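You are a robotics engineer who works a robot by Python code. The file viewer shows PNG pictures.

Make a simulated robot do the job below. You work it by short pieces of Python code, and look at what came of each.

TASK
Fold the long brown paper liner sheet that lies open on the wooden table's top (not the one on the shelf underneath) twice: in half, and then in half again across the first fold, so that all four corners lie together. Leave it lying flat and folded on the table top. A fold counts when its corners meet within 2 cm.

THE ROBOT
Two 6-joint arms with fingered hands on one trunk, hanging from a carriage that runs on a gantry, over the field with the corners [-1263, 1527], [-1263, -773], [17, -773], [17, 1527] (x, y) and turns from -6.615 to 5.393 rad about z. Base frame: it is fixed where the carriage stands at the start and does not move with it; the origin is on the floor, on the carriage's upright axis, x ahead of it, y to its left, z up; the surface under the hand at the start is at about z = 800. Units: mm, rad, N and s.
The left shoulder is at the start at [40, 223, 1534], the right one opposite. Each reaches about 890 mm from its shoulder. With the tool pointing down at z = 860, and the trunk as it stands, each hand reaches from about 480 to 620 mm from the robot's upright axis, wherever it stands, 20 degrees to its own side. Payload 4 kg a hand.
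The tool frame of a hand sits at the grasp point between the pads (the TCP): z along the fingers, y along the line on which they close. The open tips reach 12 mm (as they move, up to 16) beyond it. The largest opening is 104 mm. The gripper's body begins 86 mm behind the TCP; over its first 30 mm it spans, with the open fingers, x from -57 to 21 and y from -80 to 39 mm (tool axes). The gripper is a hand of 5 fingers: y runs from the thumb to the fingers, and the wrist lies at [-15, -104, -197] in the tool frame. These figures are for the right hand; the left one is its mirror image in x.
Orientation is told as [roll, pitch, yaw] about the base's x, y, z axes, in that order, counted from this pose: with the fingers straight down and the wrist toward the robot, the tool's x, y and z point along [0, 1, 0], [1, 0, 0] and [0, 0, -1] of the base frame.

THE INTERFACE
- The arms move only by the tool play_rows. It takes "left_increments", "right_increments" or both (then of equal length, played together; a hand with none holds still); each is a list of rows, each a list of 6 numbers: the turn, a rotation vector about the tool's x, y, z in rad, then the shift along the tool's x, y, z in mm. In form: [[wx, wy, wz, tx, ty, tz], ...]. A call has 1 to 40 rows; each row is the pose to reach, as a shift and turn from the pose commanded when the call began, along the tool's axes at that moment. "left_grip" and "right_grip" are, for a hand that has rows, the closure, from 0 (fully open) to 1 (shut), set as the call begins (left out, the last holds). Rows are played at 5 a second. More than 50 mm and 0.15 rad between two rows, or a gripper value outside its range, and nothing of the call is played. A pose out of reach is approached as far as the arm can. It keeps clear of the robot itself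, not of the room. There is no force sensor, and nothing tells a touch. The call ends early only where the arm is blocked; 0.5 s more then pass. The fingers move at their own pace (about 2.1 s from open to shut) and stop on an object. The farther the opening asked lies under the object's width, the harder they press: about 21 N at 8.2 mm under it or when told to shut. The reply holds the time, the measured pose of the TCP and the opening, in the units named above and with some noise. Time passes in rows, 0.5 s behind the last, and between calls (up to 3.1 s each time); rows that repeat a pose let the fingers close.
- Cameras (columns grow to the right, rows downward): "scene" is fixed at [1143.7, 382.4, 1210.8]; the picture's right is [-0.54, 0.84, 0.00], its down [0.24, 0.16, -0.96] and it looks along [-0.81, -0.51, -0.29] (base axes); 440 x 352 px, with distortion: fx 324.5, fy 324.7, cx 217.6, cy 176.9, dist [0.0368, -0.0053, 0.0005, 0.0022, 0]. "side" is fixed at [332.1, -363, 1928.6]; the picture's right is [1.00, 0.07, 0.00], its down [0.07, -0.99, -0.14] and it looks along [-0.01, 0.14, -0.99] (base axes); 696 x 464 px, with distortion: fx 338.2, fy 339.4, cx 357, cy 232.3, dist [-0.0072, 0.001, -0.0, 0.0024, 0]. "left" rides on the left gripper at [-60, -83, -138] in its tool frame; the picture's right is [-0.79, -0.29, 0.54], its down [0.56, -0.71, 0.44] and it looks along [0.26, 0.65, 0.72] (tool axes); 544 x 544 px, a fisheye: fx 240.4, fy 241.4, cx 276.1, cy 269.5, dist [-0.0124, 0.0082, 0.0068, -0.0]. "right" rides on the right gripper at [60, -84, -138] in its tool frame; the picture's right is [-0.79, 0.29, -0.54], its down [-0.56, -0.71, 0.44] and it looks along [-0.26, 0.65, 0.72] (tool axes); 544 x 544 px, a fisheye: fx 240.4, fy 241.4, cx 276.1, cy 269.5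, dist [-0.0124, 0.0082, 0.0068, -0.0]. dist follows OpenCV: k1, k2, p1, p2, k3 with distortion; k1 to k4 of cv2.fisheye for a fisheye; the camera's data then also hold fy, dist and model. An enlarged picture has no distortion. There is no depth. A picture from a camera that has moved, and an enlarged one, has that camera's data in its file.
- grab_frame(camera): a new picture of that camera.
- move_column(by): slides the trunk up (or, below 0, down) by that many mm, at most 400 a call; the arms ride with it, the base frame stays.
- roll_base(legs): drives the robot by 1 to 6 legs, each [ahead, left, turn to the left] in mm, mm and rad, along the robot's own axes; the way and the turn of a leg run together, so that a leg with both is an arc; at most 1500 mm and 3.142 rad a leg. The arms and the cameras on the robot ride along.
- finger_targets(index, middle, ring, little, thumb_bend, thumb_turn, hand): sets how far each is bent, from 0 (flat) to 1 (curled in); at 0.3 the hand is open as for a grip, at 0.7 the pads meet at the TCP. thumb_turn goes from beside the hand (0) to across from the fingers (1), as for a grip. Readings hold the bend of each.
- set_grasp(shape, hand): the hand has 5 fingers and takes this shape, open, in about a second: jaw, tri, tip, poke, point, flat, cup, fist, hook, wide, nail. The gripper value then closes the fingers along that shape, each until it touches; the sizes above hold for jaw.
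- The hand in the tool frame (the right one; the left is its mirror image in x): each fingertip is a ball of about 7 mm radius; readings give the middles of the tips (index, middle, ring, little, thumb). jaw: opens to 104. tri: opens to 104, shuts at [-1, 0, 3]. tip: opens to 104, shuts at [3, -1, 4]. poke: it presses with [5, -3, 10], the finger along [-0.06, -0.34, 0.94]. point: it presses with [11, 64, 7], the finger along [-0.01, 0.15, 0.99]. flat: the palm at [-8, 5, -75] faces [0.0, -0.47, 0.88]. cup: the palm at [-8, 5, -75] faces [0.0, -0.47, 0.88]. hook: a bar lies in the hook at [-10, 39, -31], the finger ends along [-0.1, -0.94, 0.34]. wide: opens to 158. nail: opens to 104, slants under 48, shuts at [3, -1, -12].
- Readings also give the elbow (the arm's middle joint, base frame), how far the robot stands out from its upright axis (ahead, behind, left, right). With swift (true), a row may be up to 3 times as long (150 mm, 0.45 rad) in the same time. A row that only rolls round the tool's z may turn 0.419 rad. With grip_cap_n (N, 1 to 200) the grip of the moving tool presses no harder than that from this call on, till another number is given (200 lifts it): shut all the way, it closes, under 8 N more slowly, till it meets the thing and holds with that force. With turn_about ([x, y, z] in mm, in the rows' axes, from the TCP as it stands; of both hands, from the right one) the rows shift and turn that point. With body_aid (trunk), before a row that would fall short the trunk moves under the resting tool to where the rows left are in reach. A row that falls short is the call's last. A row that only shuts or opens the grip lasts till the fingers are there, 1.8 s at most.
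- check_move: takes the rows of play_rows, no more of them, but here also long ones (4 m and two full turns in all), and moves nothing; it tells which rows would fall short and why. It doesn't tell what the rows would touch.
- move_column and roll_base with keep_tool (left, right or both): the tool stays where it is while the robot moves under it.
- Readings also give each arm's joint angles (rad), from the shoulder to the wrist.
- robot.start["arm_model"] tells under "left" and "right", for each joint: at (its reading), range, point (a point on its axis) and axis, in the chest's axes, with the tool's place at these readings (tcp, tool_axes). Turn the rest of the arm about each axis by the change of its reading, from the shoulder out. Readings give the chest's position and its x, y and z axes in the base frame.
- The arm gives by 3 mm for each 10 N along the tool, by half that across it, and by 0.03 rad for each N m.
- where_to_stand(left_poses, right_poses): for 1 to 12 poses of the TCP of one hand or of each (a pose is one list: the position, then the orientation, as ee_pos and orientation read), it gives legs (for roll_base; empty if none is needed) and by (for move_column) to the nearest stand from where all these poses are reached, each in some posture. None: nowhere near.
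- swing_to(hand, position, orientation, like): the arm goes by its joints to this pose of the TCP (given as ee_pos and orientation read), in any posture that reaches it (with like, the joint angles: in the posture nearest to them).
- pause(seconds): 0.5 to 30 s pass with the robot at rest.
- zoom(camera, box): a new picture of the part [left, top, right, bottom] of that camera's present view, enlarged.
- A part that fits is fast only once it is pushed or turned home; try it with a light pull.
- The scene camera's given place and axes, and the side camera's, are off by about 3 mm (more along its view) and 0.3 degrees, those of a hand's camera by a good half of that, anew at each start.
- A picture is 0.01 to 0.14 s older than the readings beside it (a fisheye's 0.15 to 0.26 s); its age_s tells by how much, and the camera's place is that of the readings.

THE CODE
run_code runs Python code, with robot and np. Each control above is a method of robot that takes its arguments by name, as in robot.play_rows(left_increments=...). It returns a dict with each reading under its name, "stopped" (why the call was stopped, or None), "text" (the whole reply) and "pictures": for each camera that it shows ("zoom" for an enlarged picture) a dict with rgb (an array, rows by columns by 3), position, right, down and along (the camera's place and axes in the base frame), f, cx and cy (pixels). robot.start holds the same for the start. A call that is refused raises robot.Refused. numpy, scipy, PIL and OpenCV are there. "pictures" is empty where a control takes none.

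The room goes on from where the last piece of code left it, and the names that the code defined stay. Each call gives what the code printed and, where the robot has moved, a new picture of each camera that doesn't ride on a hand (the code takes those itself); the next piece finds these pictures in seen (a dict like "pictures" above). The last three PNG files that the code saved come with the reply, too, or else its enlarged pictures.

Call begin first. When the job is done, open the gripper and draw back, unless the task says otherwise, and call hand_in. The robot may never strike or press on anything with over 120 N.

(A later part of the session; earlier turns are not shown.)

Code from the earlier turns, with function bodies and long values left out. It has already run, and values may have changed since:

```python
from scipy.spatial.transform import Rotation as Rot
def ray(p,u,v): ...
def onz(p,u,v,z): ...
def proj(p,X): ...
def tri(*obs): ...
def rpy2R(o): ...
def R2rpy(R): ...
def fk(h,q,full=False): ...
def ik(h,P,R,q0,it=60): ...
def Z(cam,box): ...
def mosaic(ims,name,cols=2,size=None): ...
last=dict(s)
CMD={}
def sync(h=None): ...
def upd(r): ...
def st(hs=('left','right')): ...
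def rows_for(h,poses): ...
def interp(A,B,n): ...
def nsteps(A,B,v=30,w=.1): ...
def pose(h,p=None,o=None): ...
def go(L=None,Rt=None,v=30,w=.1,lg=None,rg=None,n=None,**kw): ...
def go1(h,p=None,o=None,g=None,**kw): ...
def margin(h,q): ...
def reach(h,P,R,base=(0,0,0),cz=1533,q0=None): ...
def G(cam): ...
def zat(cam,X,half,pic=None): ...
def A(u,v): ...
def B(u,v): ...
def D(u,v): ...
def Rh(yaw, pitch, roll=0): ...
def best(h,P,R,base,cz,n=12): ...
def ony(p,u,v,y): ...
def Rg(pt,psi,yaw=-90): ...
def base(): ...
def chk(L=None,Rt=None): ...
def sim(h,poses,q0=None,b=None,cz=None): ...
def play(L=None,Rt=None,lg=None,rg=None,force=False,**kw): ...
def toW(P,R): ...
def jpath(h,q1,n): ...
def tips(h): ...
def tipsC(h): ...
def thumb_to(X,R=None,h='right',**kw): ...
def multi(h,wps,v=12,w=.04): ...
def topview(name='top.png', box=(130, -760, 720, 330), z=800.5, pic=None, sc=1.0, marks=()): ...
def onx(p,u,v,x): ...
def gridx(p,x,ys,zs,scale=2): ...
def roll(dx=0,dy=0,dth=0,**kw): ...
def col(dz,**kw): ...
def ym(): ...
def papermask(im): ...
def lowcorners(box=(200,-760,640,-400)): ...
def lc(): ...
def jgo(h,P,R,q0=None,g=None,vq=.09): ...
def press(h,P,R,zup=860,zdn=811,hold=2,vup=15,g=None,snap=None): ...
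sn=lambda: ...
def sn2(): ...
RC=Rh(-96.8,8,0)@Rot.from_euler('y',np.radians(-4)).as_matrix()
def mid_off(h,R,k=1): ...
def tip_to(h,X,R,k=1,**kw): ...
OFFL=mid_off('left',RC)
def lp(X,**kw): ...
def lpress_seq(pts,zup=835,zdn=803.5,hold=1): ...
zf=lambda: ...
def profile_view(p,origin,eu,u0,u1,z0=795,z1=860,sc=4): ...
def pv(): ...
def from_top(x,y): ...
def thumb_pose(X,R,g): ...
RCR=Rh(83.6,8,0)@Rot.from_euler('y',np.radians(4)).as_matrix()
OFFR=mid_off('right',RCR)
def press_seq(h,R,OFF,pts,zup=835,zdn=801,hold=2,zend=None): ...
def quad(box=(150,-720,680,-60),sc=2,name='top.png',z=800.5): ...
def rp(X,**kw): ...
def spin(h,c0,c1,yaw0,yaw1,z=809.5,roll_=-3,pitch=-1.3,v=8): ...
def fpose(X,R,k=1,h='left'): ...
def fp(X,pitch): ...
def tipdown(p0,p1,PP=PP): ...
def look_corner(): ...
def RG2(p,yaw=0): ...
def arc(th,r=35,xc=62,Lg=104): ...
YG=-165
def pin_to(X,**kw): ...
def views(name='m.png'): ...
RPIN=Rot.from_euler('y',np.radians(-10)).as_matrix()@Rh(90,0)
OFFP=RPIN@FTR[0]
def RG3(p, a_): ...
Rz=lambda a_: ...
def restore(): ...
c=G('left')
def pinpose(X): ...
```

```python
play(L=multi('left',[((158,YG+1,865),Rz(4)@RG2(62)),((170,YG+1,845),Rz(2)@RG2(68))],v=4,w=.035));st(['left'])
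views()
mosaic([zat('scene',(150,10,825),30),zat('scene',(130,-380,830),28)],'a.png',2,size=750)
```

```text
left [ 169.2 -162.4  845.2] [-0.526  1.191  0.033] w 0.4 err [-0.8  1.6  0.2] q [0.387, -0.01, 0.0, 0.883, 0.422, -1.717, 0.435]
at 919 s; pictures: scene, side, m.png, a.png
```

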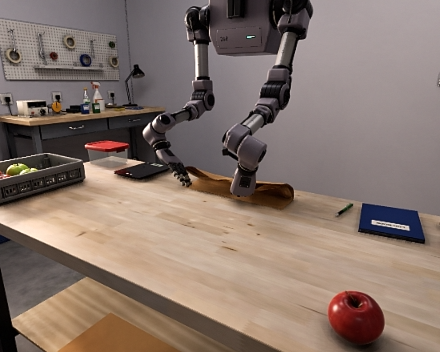

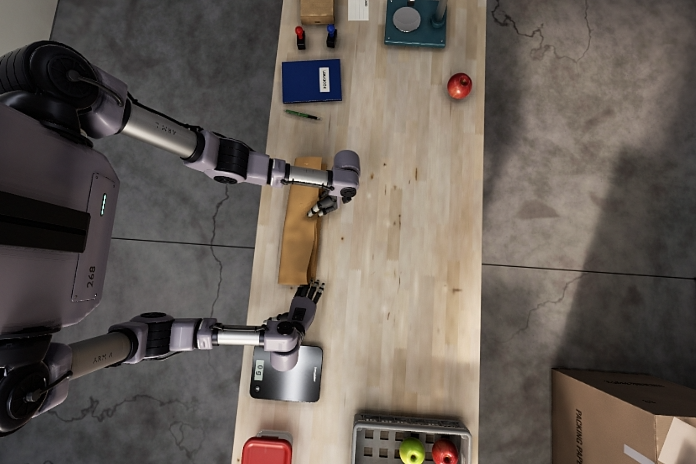

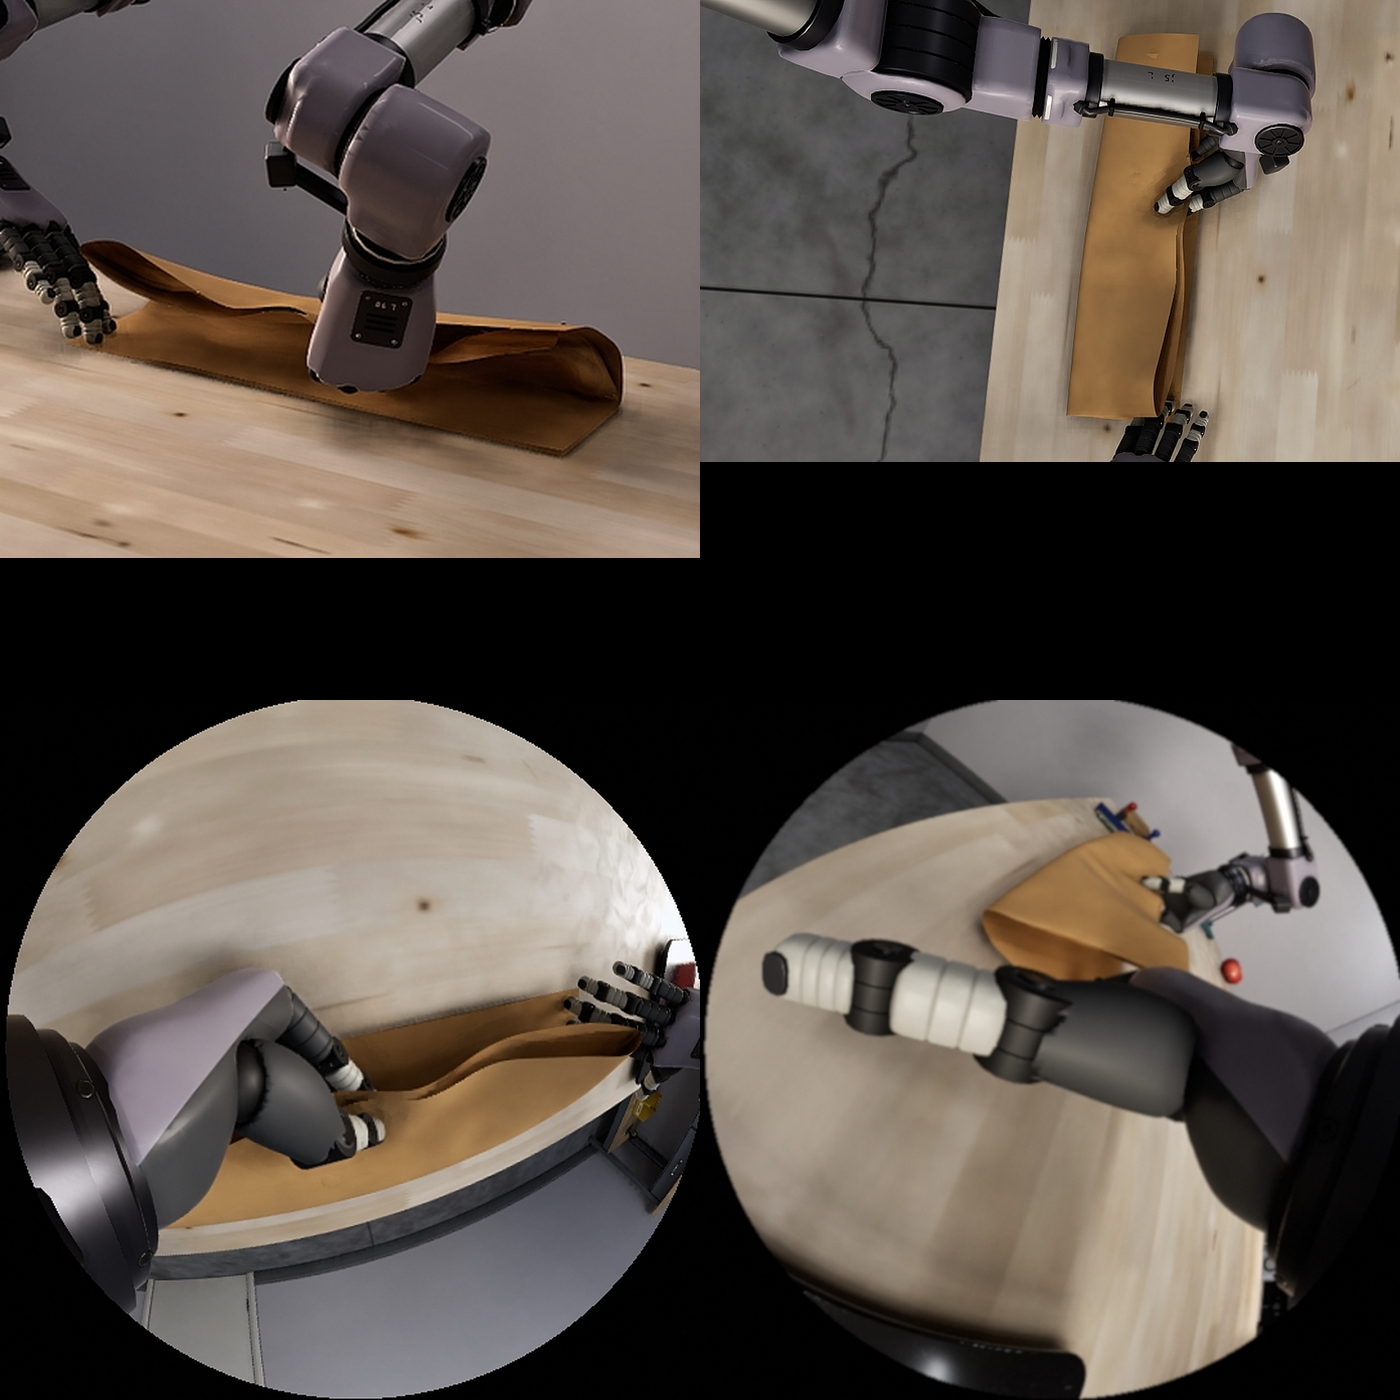

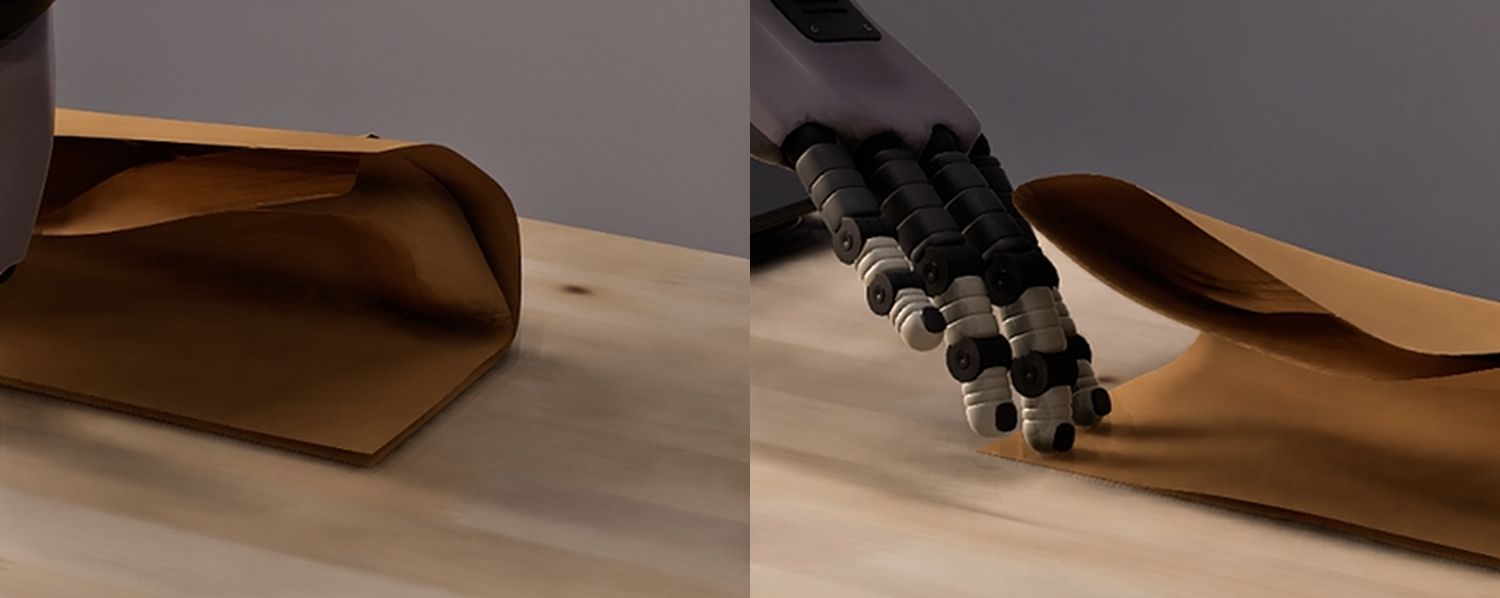

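```python
st()
```

```text
left [ 169.2 -162.4  845.2] [-0.526  1.191  0.033] w 0.4 err [-0.8  1.6  0.2] q [0.387, -0.01, 0.0, 0.883, 0.422, -1.717, 0.435]
right [ 171.1 -459.4  800.4] [-0.181 -0.015  1.57 ] w 157.9 err [-0.8  0.4  2.2] q [-0.063, -0.066, 0.0, 1.484, 0.62, -1.3, -1.763]
at 919 s; pictures: none, as the robot has not moved
```

```python
views('m.png')
topview('top.png',(-60,-520,330,120),sc=2)
print(tips('left').round(),tips('right').round(),base())
print(last.keys())
```

```text
[[ 171. -170.  843.]
 [ 161. -157.  840.]
 [ 157. -141.  840.]
 [ 159. -119.  839.]
 [ 162. -164.  854.]] [[ 157. -379.  808.]
 [ 180. -376.  807.]
 [ 202. -379.  817.]
 [ 222. -384.  849.]
 [  55. -513.  855.]] ((-197.9, -326.2, 0.004), 1455.2)
dict_keys(['stopped', 'text', 'clock', 'left_ee_pos', 'left_orientation', 'left_gripper_width', 'left_shape', 'left_bend', 'left_fingertips', 'left_joint angles', 'left_elbow', 'right_ee_pos', 'right_orientation', 'right_gripper_width', 'right_shape', 'right_bend', 'right_fingertips', 'right_joint angles', 'right_elbow', 'trunk travel left (down, up)', 'robot x, y, heading', 'stands out', 'chest position', 'chest axes', 'pictures', 'arm_model', "right joints allow a turn about the tool's z of", "left joints allow a turn about the tool's z of", 'left hand out of reach, approached as far as the arm can', 'cut short'])
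at 919 s; pictures: m.png, top.png
```

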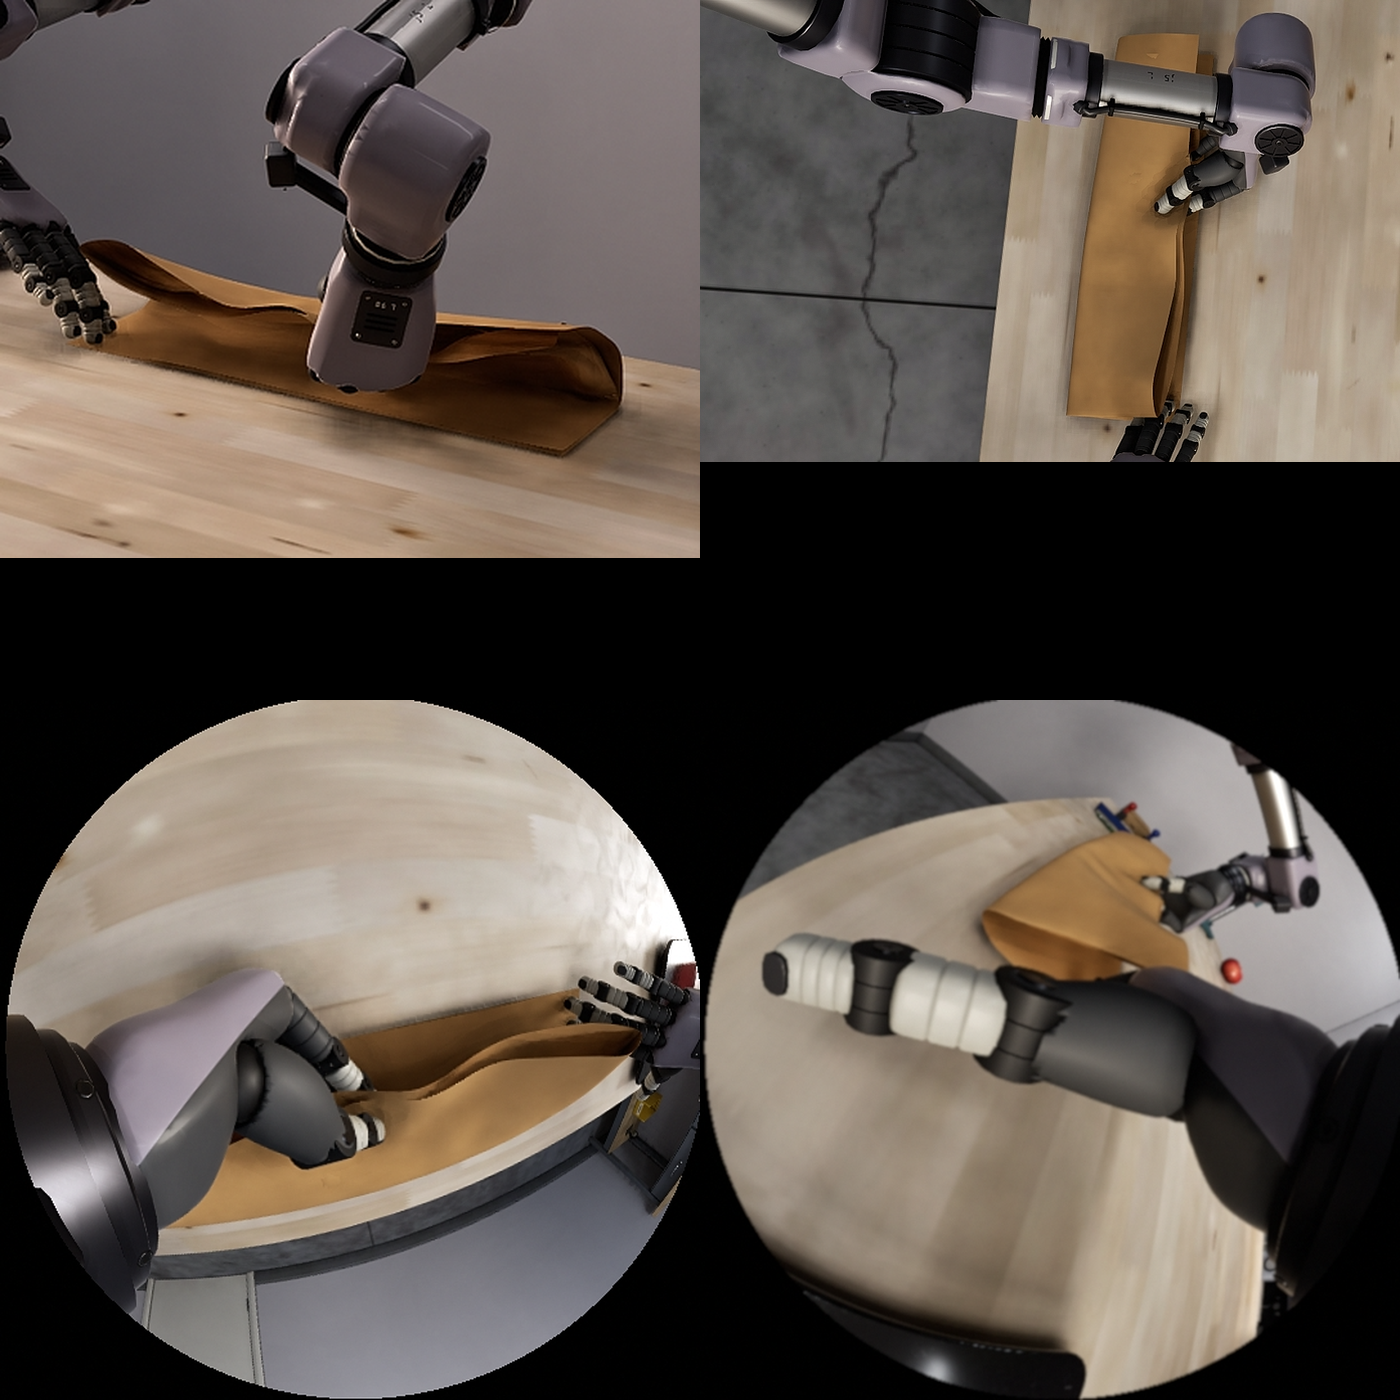

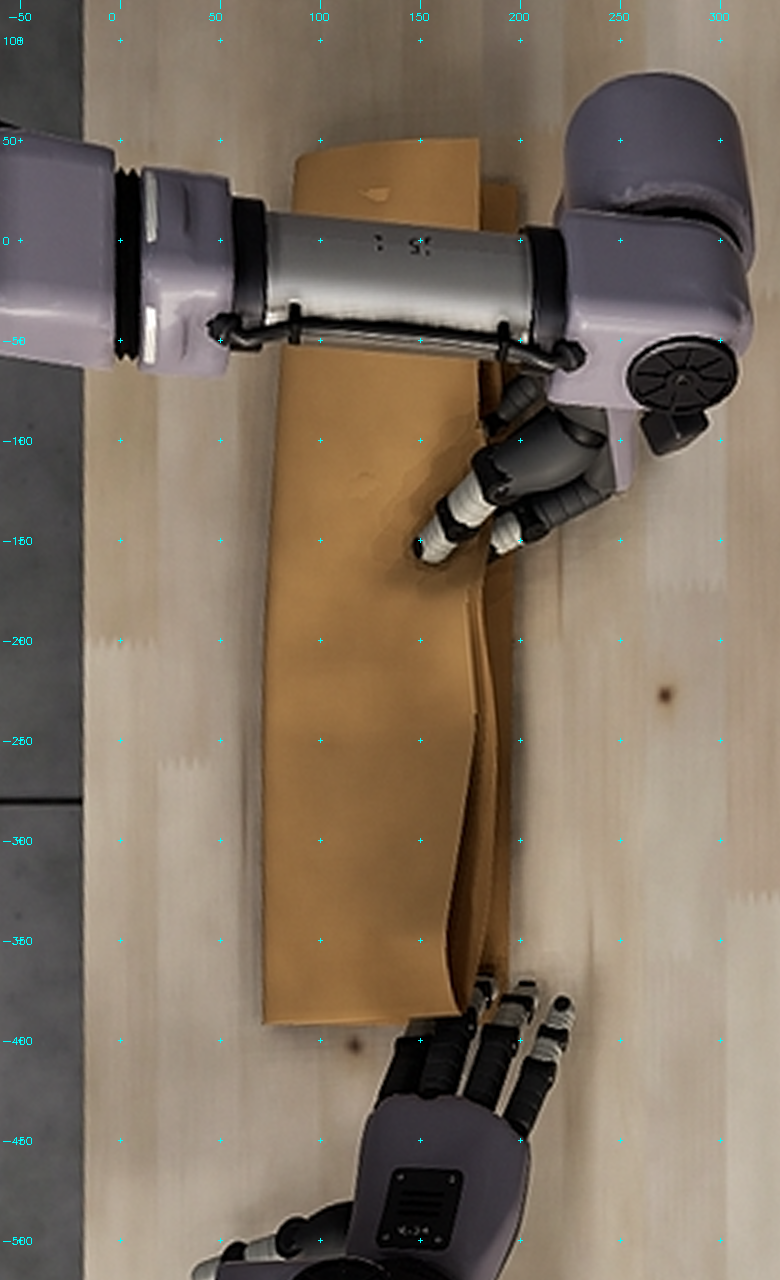

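```python
P,R=CMD['right']
pp=multi('right',[(P+[0,0,9],R),(P+[0,-45,12],R),(P+[0,-55,60],R)],v=8)
play(Rt=pp)
views('m.png')
topview('top.png',(-60,-520,330,120),sc=2)
st()
```

```text
left [ 169.7 -161.4  845.7] [-0.523  1.191  0.033] w 0.3 err [-0.3  2.6  0.7] q [0.386, -0.01, 0.0, 0.887, 0.421, -1.717, 0.435]
right [ 171.7 -515.9  858.3] [-1.780e-01 -1.000e-03  1.567e+00] w 157.7 err [-0.2 -1.1  0.1] q [-0.11, 0.079, 0.0, 1.721, 0.728, -1.449, -1.637]
at 924 s; pictures: scene, side, m.png, top.png
```

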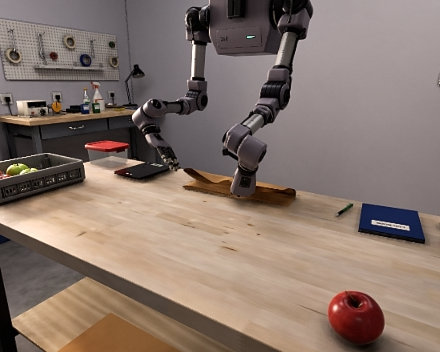

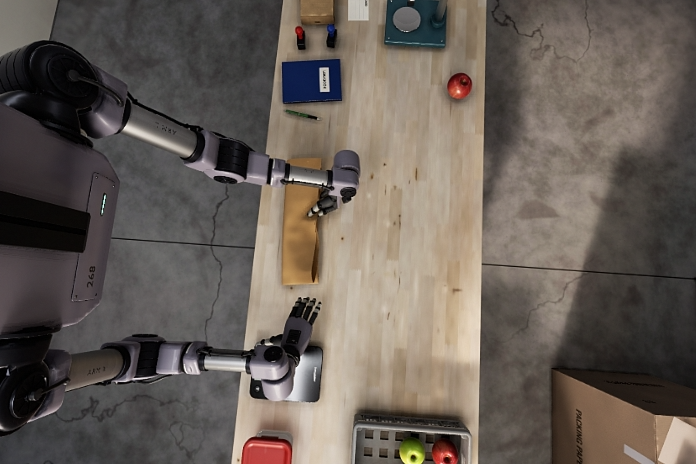

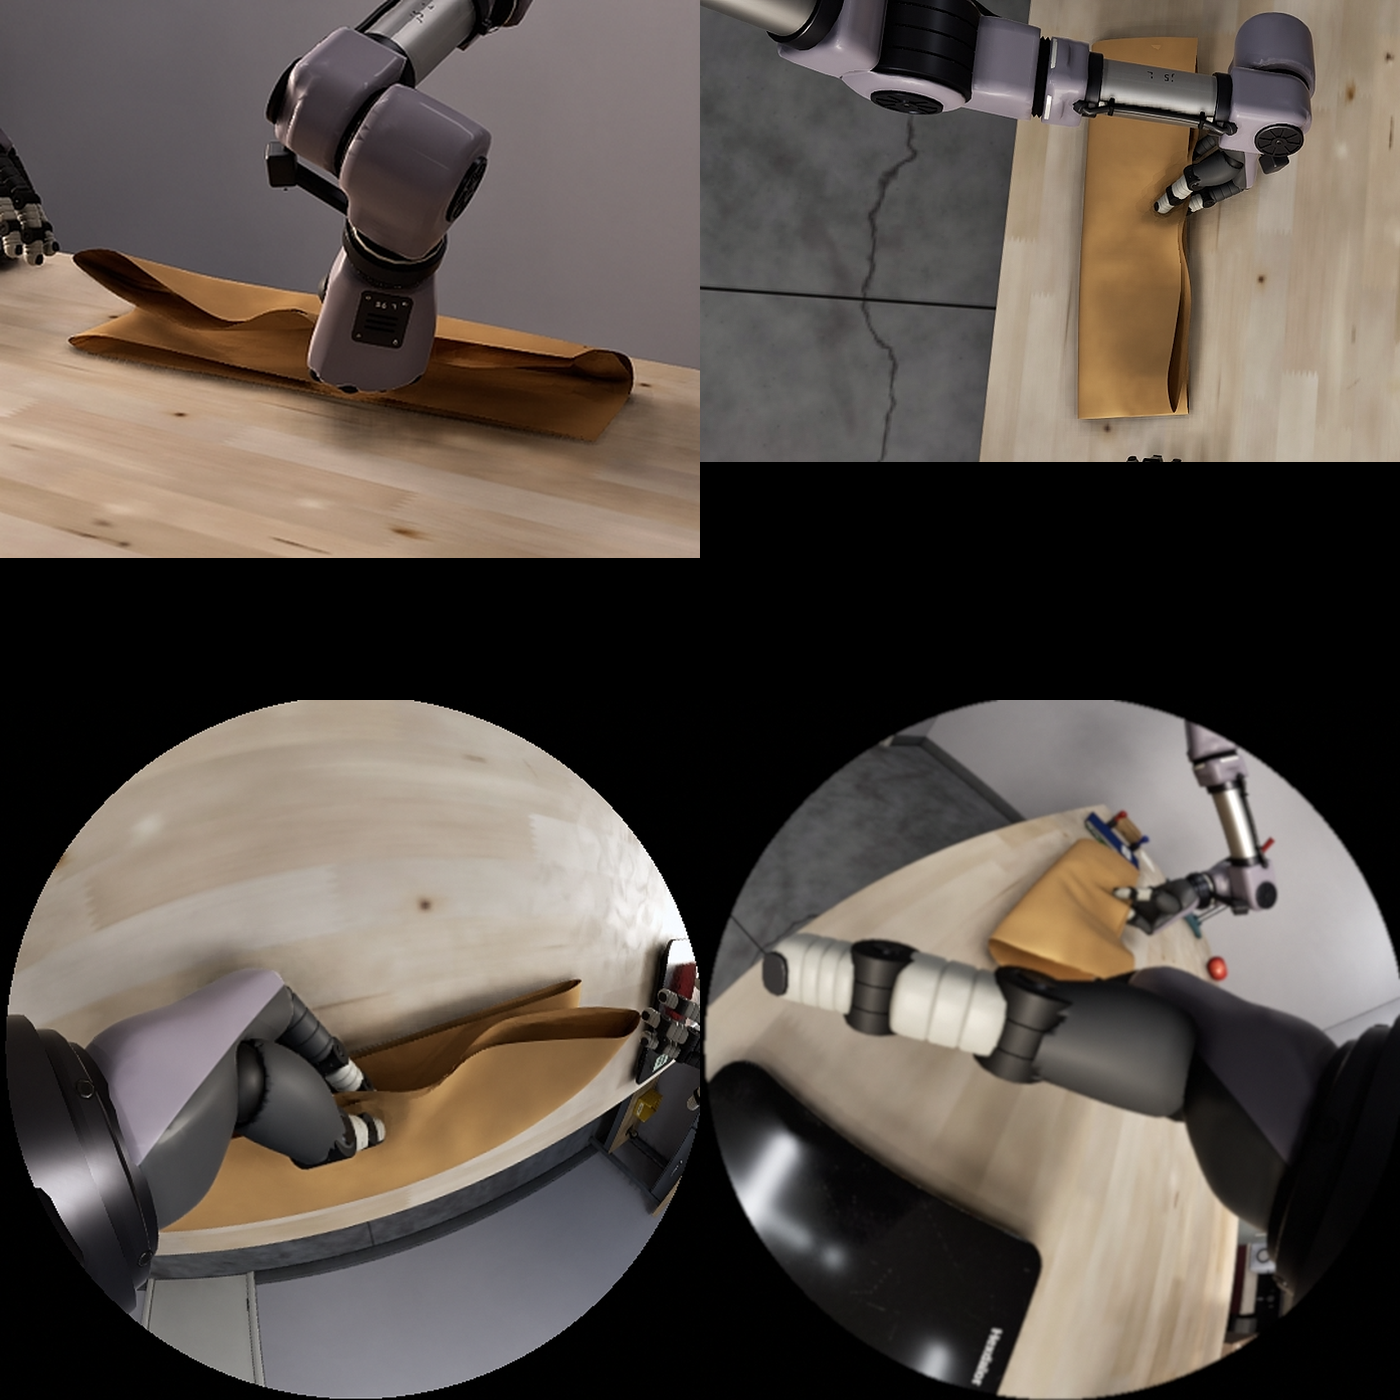

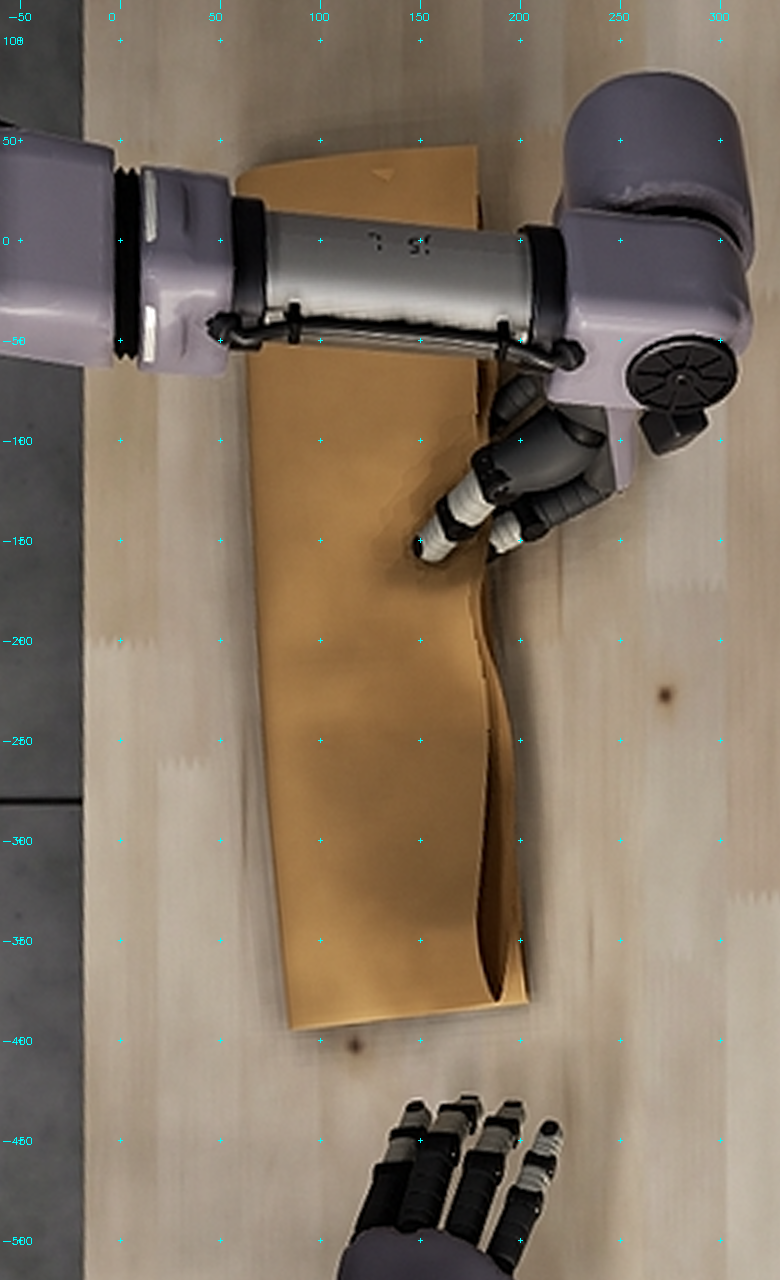

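```python
a=zat('scene',(130,10,830),25);b=zat('scene',(150,-370,840),25)
c=G('left');d=G('right')
mosaic([a,b,zat('left',(150,-370,840),70,c),zat('right',(130,-380,830),70,d)],'m.png',2,size=740)
print(Rot.from_matrix(RCR@Rh(0,0).T).as_euler('xyz',degrees=True),OFFR, Rot.from_matrix(RC@Rh(0,0).T).as_euler('xyz',degrees=True),OFFL)
print(Rot.from_matrix(RPIN@Rh(0,0).T).as_euler('xyz',degrees=True),OFFP,last['right_bend'],last['right_fingertips'])
```

```text
[ 4.   8.  83.6] [ 14.48451791  40.93517258 -10.18137451] [ -4.    8.  -96.8] [  5.19378047 -43.45195433 -10.65280757]
[-10.   0.  90.] [-14.88129206  75.8          3.77321436] [0.14, 0.16, 0.14, 0.0, 0.0, 0.1] [[13.3, 78.9, -7.9], [-9.8, 83.7, -3.0], [-33.2, 80.3, -9.8], [-59.1, 74.1, -34.7], [104.3, -52.4, -75.0]]
at 924 s; pictures: m.png
```

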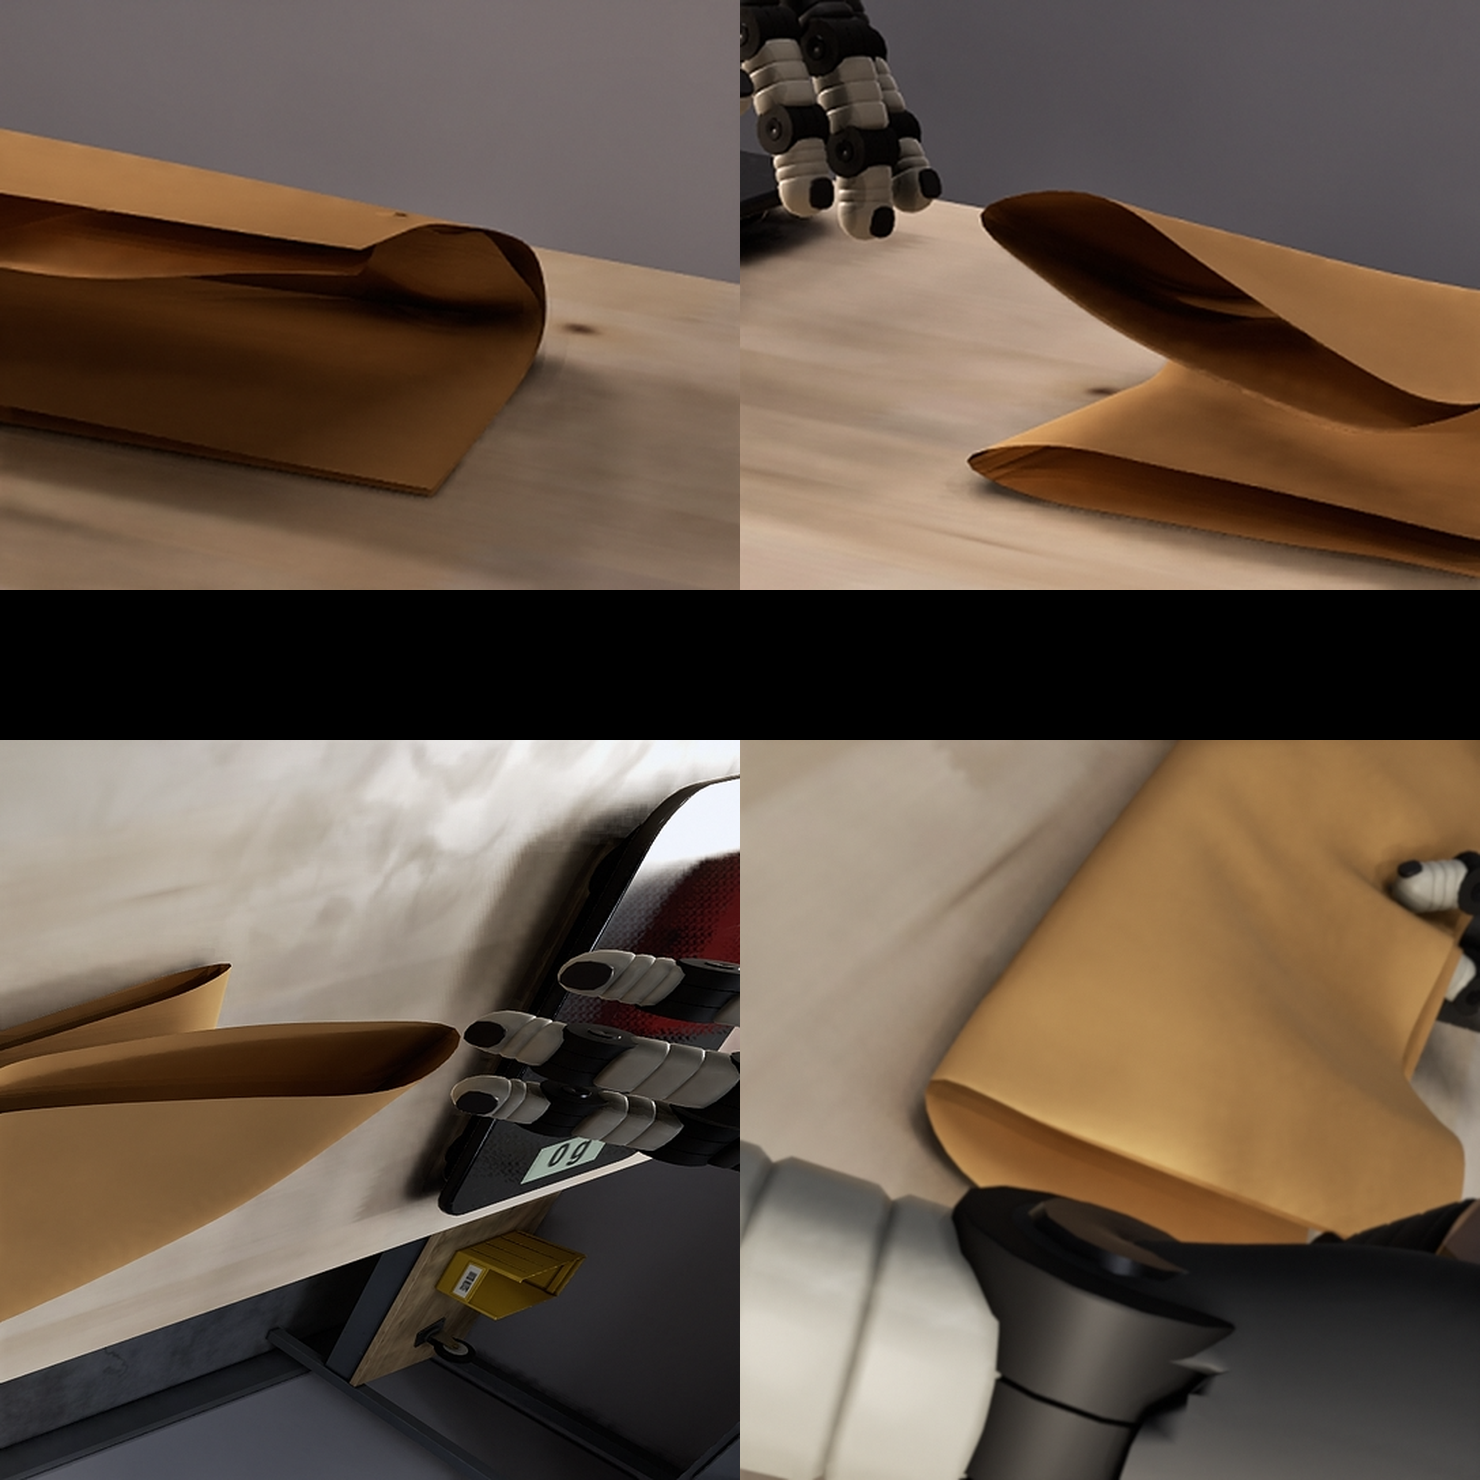

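```python
def chk(h,poses):
    pp=[];A_=CMD[h]
    for B_ in poses: pp.append((np.array(B_[0],float),B_[1]))
    t=robot.check_move(**{h+'_increments':rows_for(h,pp)})['text']
    return t
FT=np.array(last['right_fingertips'])
for pitch in (0,-15,-30):
    R=Rh(93,pitch,0)
    off=R@FT[1]
    print(pitch,(FT@R.T-off).round(1).tolist())
    P0=CMD['right'][0]
    poses=[(np.array([120,-440,900])-off,R)]+[(np.array([120,y,805])-off,R) for y in (-380,-340,-300,-260,-220,-180,-140)]
    print(chk('right',poses)[:400])
print(last['right_elbow'],last['left_elbow'],last['trunk travel left (down, up)'])
```

```text
0 [[-22.8, -6.0, 4.9], [-0.0, -0.0, 0.0], [23.5, -2.2, 6.8], [49.7, -7.0, 31.7], [-106.8, -141.9, 72.0]]
right hand would fall short: row 4, 5, 6, 7, 8 (row 4: the arm would meet the robot's body; short by 28.0 mm and 0.0 rad; no clear posture reaches the last pose from here; with body_aid the robot looks for a place from which the rows are in reach)
right fingertips at the last pose, as now bent (base frame): [[97.0, -146.0, 811.0], [120.0, -141.0, 806.0], [143.0, -141.0, 813.0], [169.0, -147.0, 838
-15 [[-22.8, -7.1, 3.5], [0.0, 0.0, 0.0], [23.6, -3.8, 5.7], [50.1, -14.9, 28.1], [-106.1, -155.9, 34.3]]
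right hand would fall short: row 6, 7, 8 (row 6: the arm would meet the robot's body; short by 37.0 mm and 0.0 rad; no clear posture reaches the last pose from here; with body_aid the robot looks for a place from which the rows are in reach)
right fingertips at the last pose, as now bent (base frame): [[97.0, -147.0, 810.0], [120.0, -141.0, 806.0], [143.0, -143.0, 812.0], [170.0, -155.0, 835.0], [
-30 [[-22.7, -7.8, 1.8], [0.0, -0.0, 0.0], [23.7, -5.1, 4.2], [50.5, -21.6, 22.7], [-105.9, -159.6, -5.7]]
right hand would fall short: row 7, 8 (row 7: the arm would meet the robot's body; short by 12.0 mm and 0.0 rad; no clear posture reaches the last pose from here; with body_aid the robot looks for a place from which the rows are in reach)
right fingertips at the last pose, as now bent (base frame): [[97.0, -148.0, 808.0], [120.0, -141.0, 806.0], [143.0, -145.0, 811.0], [170.0, -162.0, 829.0], [14.
[-161.6, -572.1, 1111.4] [-2.3, -103.9, 1146.1] [-628.0, 172.0]
at 924 s; pictures: scene, side
```

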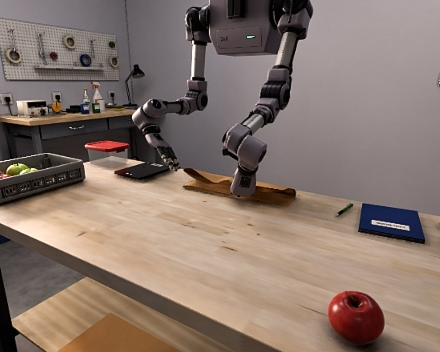

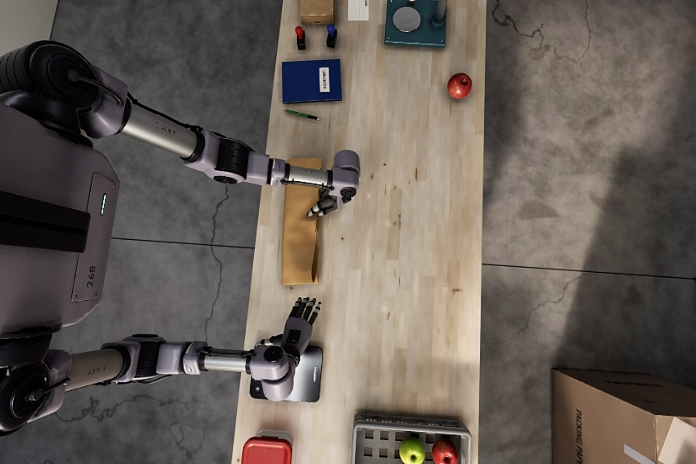

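```python
P,R=CMD['right']
go1('right',P+[-20,0,60],R)
upd(robot.finger_targets(hand='right',index=.3,middle=.28,ring=.3,little=.1))
FT=np.array(last['right_fingertips']);print(FT)
for r_ in (-4,0,2,4):
    R=Rh(93.6,-18,r_);off=R@FT[0];print(r_,(FT@R.T-off).round(1).tolist())
```

```text
[[ 10.5  58.3   3.1]
 [-10.1  64.2   4. ]
 [-31.4  61.9   0. ]
 [-58.6  68.7 -28.8]
 [104.3 -52.4 -75. ]]
-4 [[0.0, 0.0, 0.0], [20.2, 6.7, 2.3], [41.4, 4.2, 6.8], [66.7, 2.8, 38.1], [-90.8, -133.3, 33.7]]
0 [[0.0, 0.0, 0.0], [20.2, 7.2, 1.0], [41.7, 5.1, 4.1], [69.0, 4.4, 33.6], [-85.5, -135.1, 40.1]]
2 [[-0.0, -0.0, 0.0], [20.1, 7.4, 0.3], [41.7, 5.5, 2.7], [70.0, 5.2, 31.2], [-82.6, -135.9, 43.1]]
4 [[0.0, 0.0, 0.0], [20.0, 7.6, -0.4], [41.7, 6.0, 1.3], [70.9, 6.0, 28.9], [-79.7, -136.7, 46.1]]
at 926 s; pictures: scene, side
```

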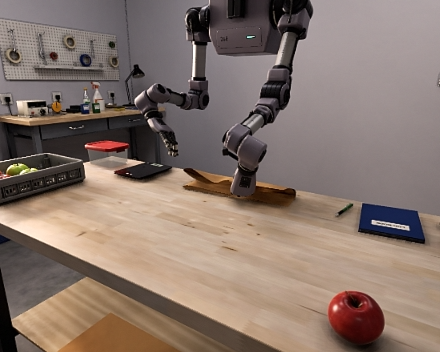

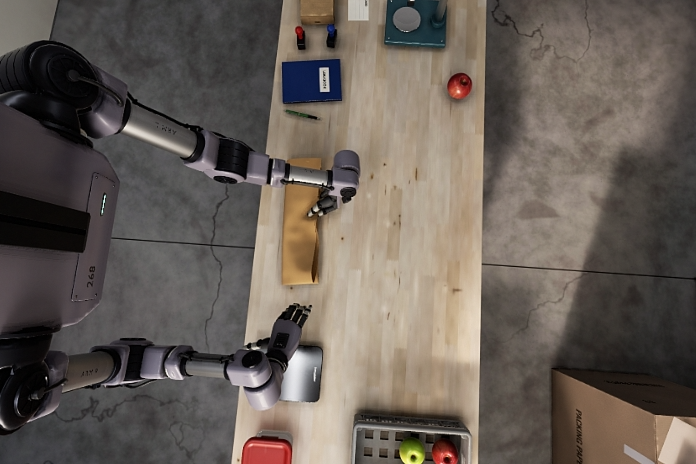

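```python
RK=Rh(93.6,-18,2);OFFK=RK@FT[0]
def kp(X): return (np.array(X,float)-OFFK,RK)
play(Rt=multi('right',[kp((116,-420,905)),kp((116,-378,900))],v=25,w=.08))
play(Rt=multi('right',[kp((116,-378,820))],v=8))
views('m.png');st();print(tips('right').round())
```

```text
left [ 169.6 -161.4  845.6] [-0.524  1.188  0.038] w 0.1 err [-0.4  2.6  0.6] q [0.386, -0.01, 0.0, 0.887, 0.421, -1.717, 0.435]
right [ 128.6 -433.4  804.9] [ 0.031 -0.32   1.628] w 148.7 err [-1.5  0.1  0.3] q [0.007, 0.028, 0.0, 1.325, 0.991, -1.504, -1.78]
[[ 115. -378.  821.]
 [ 135. -372.  821.]
 [ 156. -375.  822.]
 [ 185. -373.  852.]
 [  31. -513.  863.]]
at 930 s; pictures: scene, side, m.png
```

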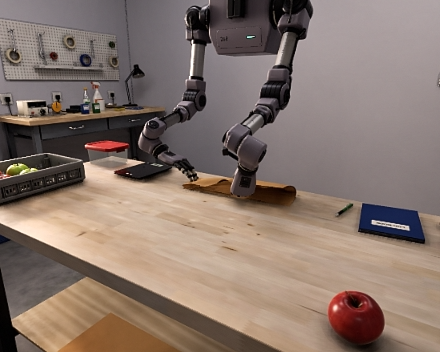

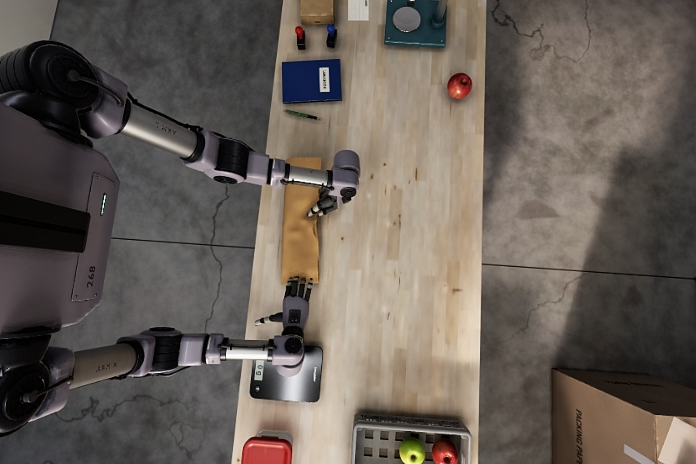

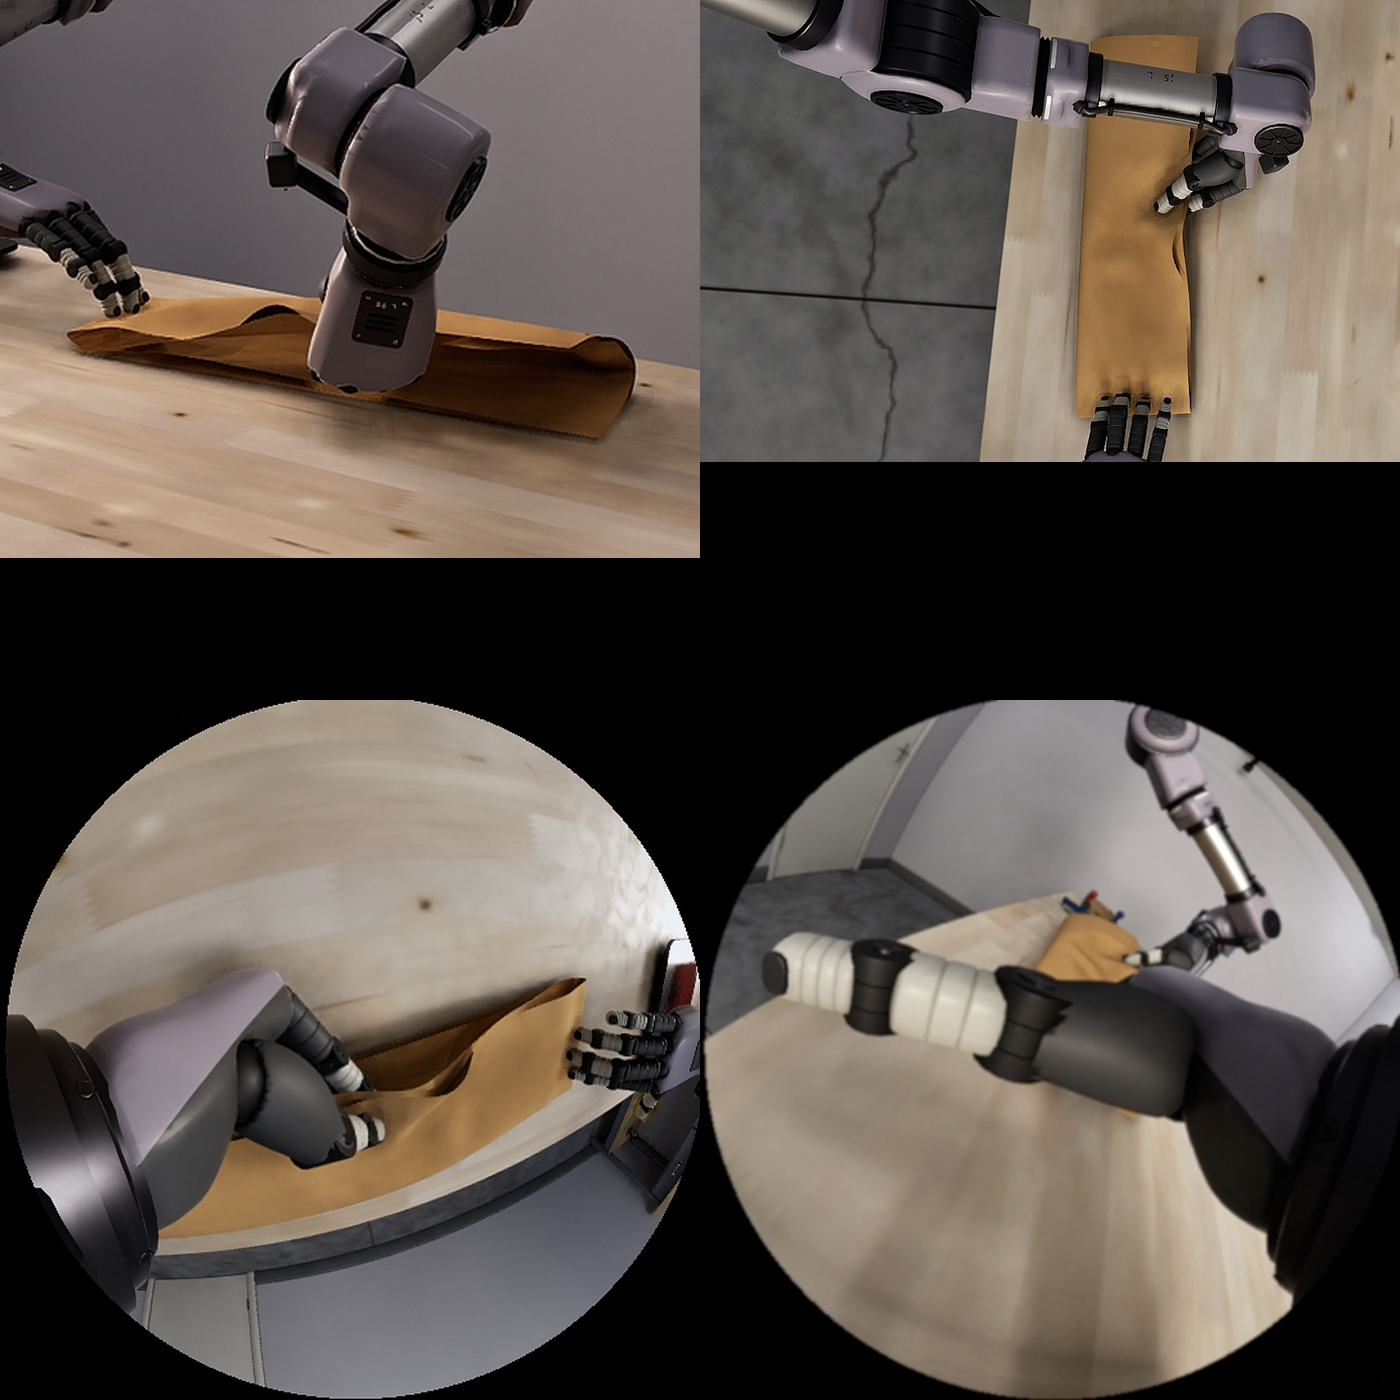

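```python
play(Rt=multi('right',[kp((116,-378,803))],v=5)+[kp((116,-378,803))]*2)
st(('right',));print(tips('right').round(1))
im,_=topview('top.png',(-20,-460,280,80),sc=2.5)
```

```text
right [ 130.  -434.3  791.2] [ 0.035 -0.326  1.634] w 149.6 err [-0.1 -0.8  3.6] q [0.047, 0.03, 0.0, 1.223, 1.002, -1.484, -1.836]
[[ 115.1 -378.3  808.9]
 [ 135.3 -372.1  808.6]
 [ 157.3 -375.2  809.7]
 [ 185.9 -374.1  838.5]
 [  33.3 -515.4  848.9]]
at 932 s; pictures: scene, side, top.png
```

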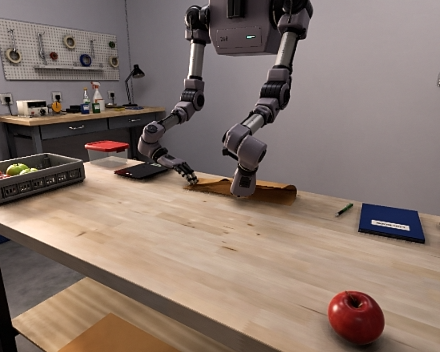

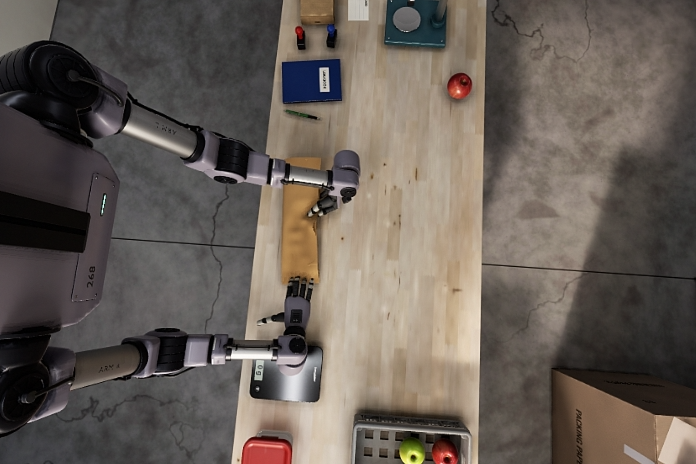

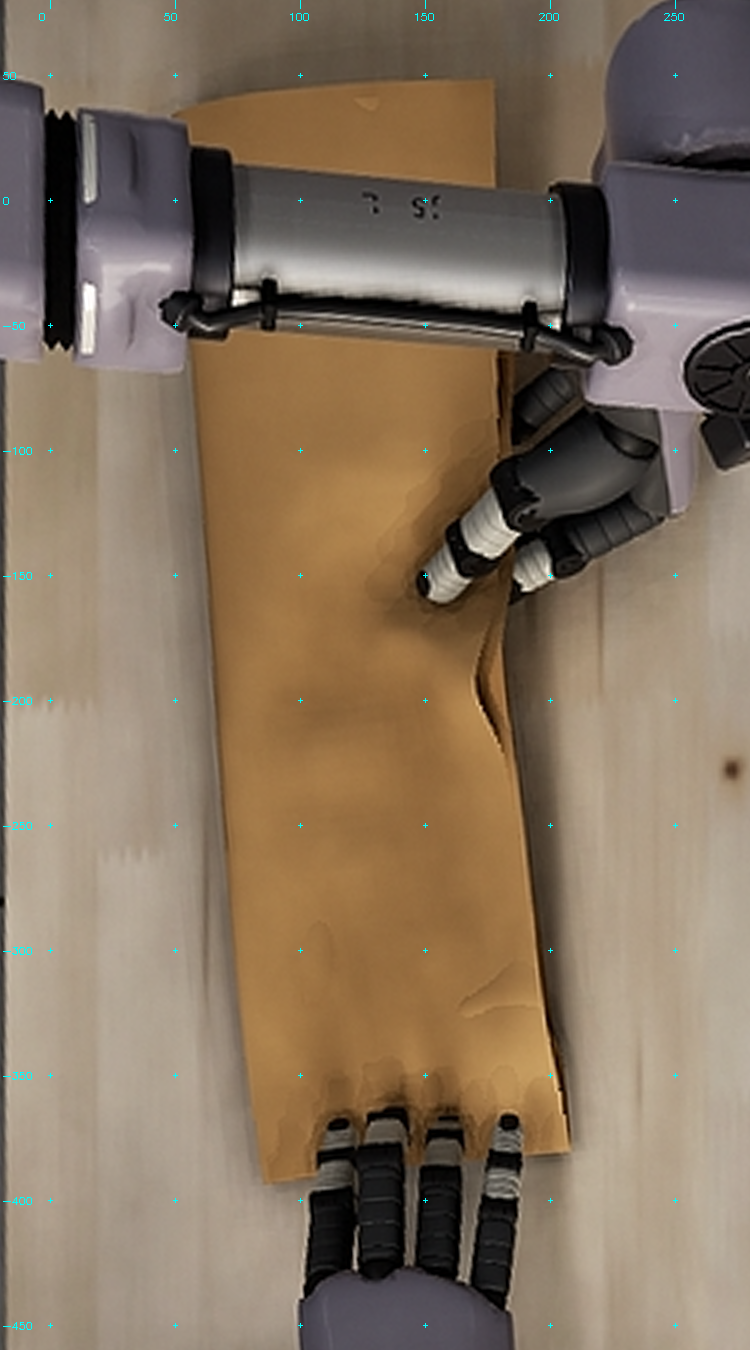

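```python
fx=lambda y: 85-(y+394)*0.10
pts=[(fx(y)+13,y) for y in (-384,-364,-344,-324,-304)]
press_seq('right',RK,OFFK,pts,zup=826,zdn=802,hold=2,zend=826)
views('m.png');im,_=topview('top.png',(-20,-460,280,80),sc=2.5);st()
```

```text
left [ 170.  -161.6  845.7] [-0.523  1.187  0.035] w 0.3 err [0.  2.4 0.7] q [0.387, -0.01, 0.0, 0.883, 0.421, -1.716, 0.435]
right [ 102.8 -359.2  811.8] [ 0.035 -0.314  1.63 ] w 148.8 err [-0.3  0.3  1.2] q [-0.073, -0.15, 0.0, 1.417, 0.81, -1.494, -1.749]
at 944 s; pictures: scene, side, m.png, top.png
```

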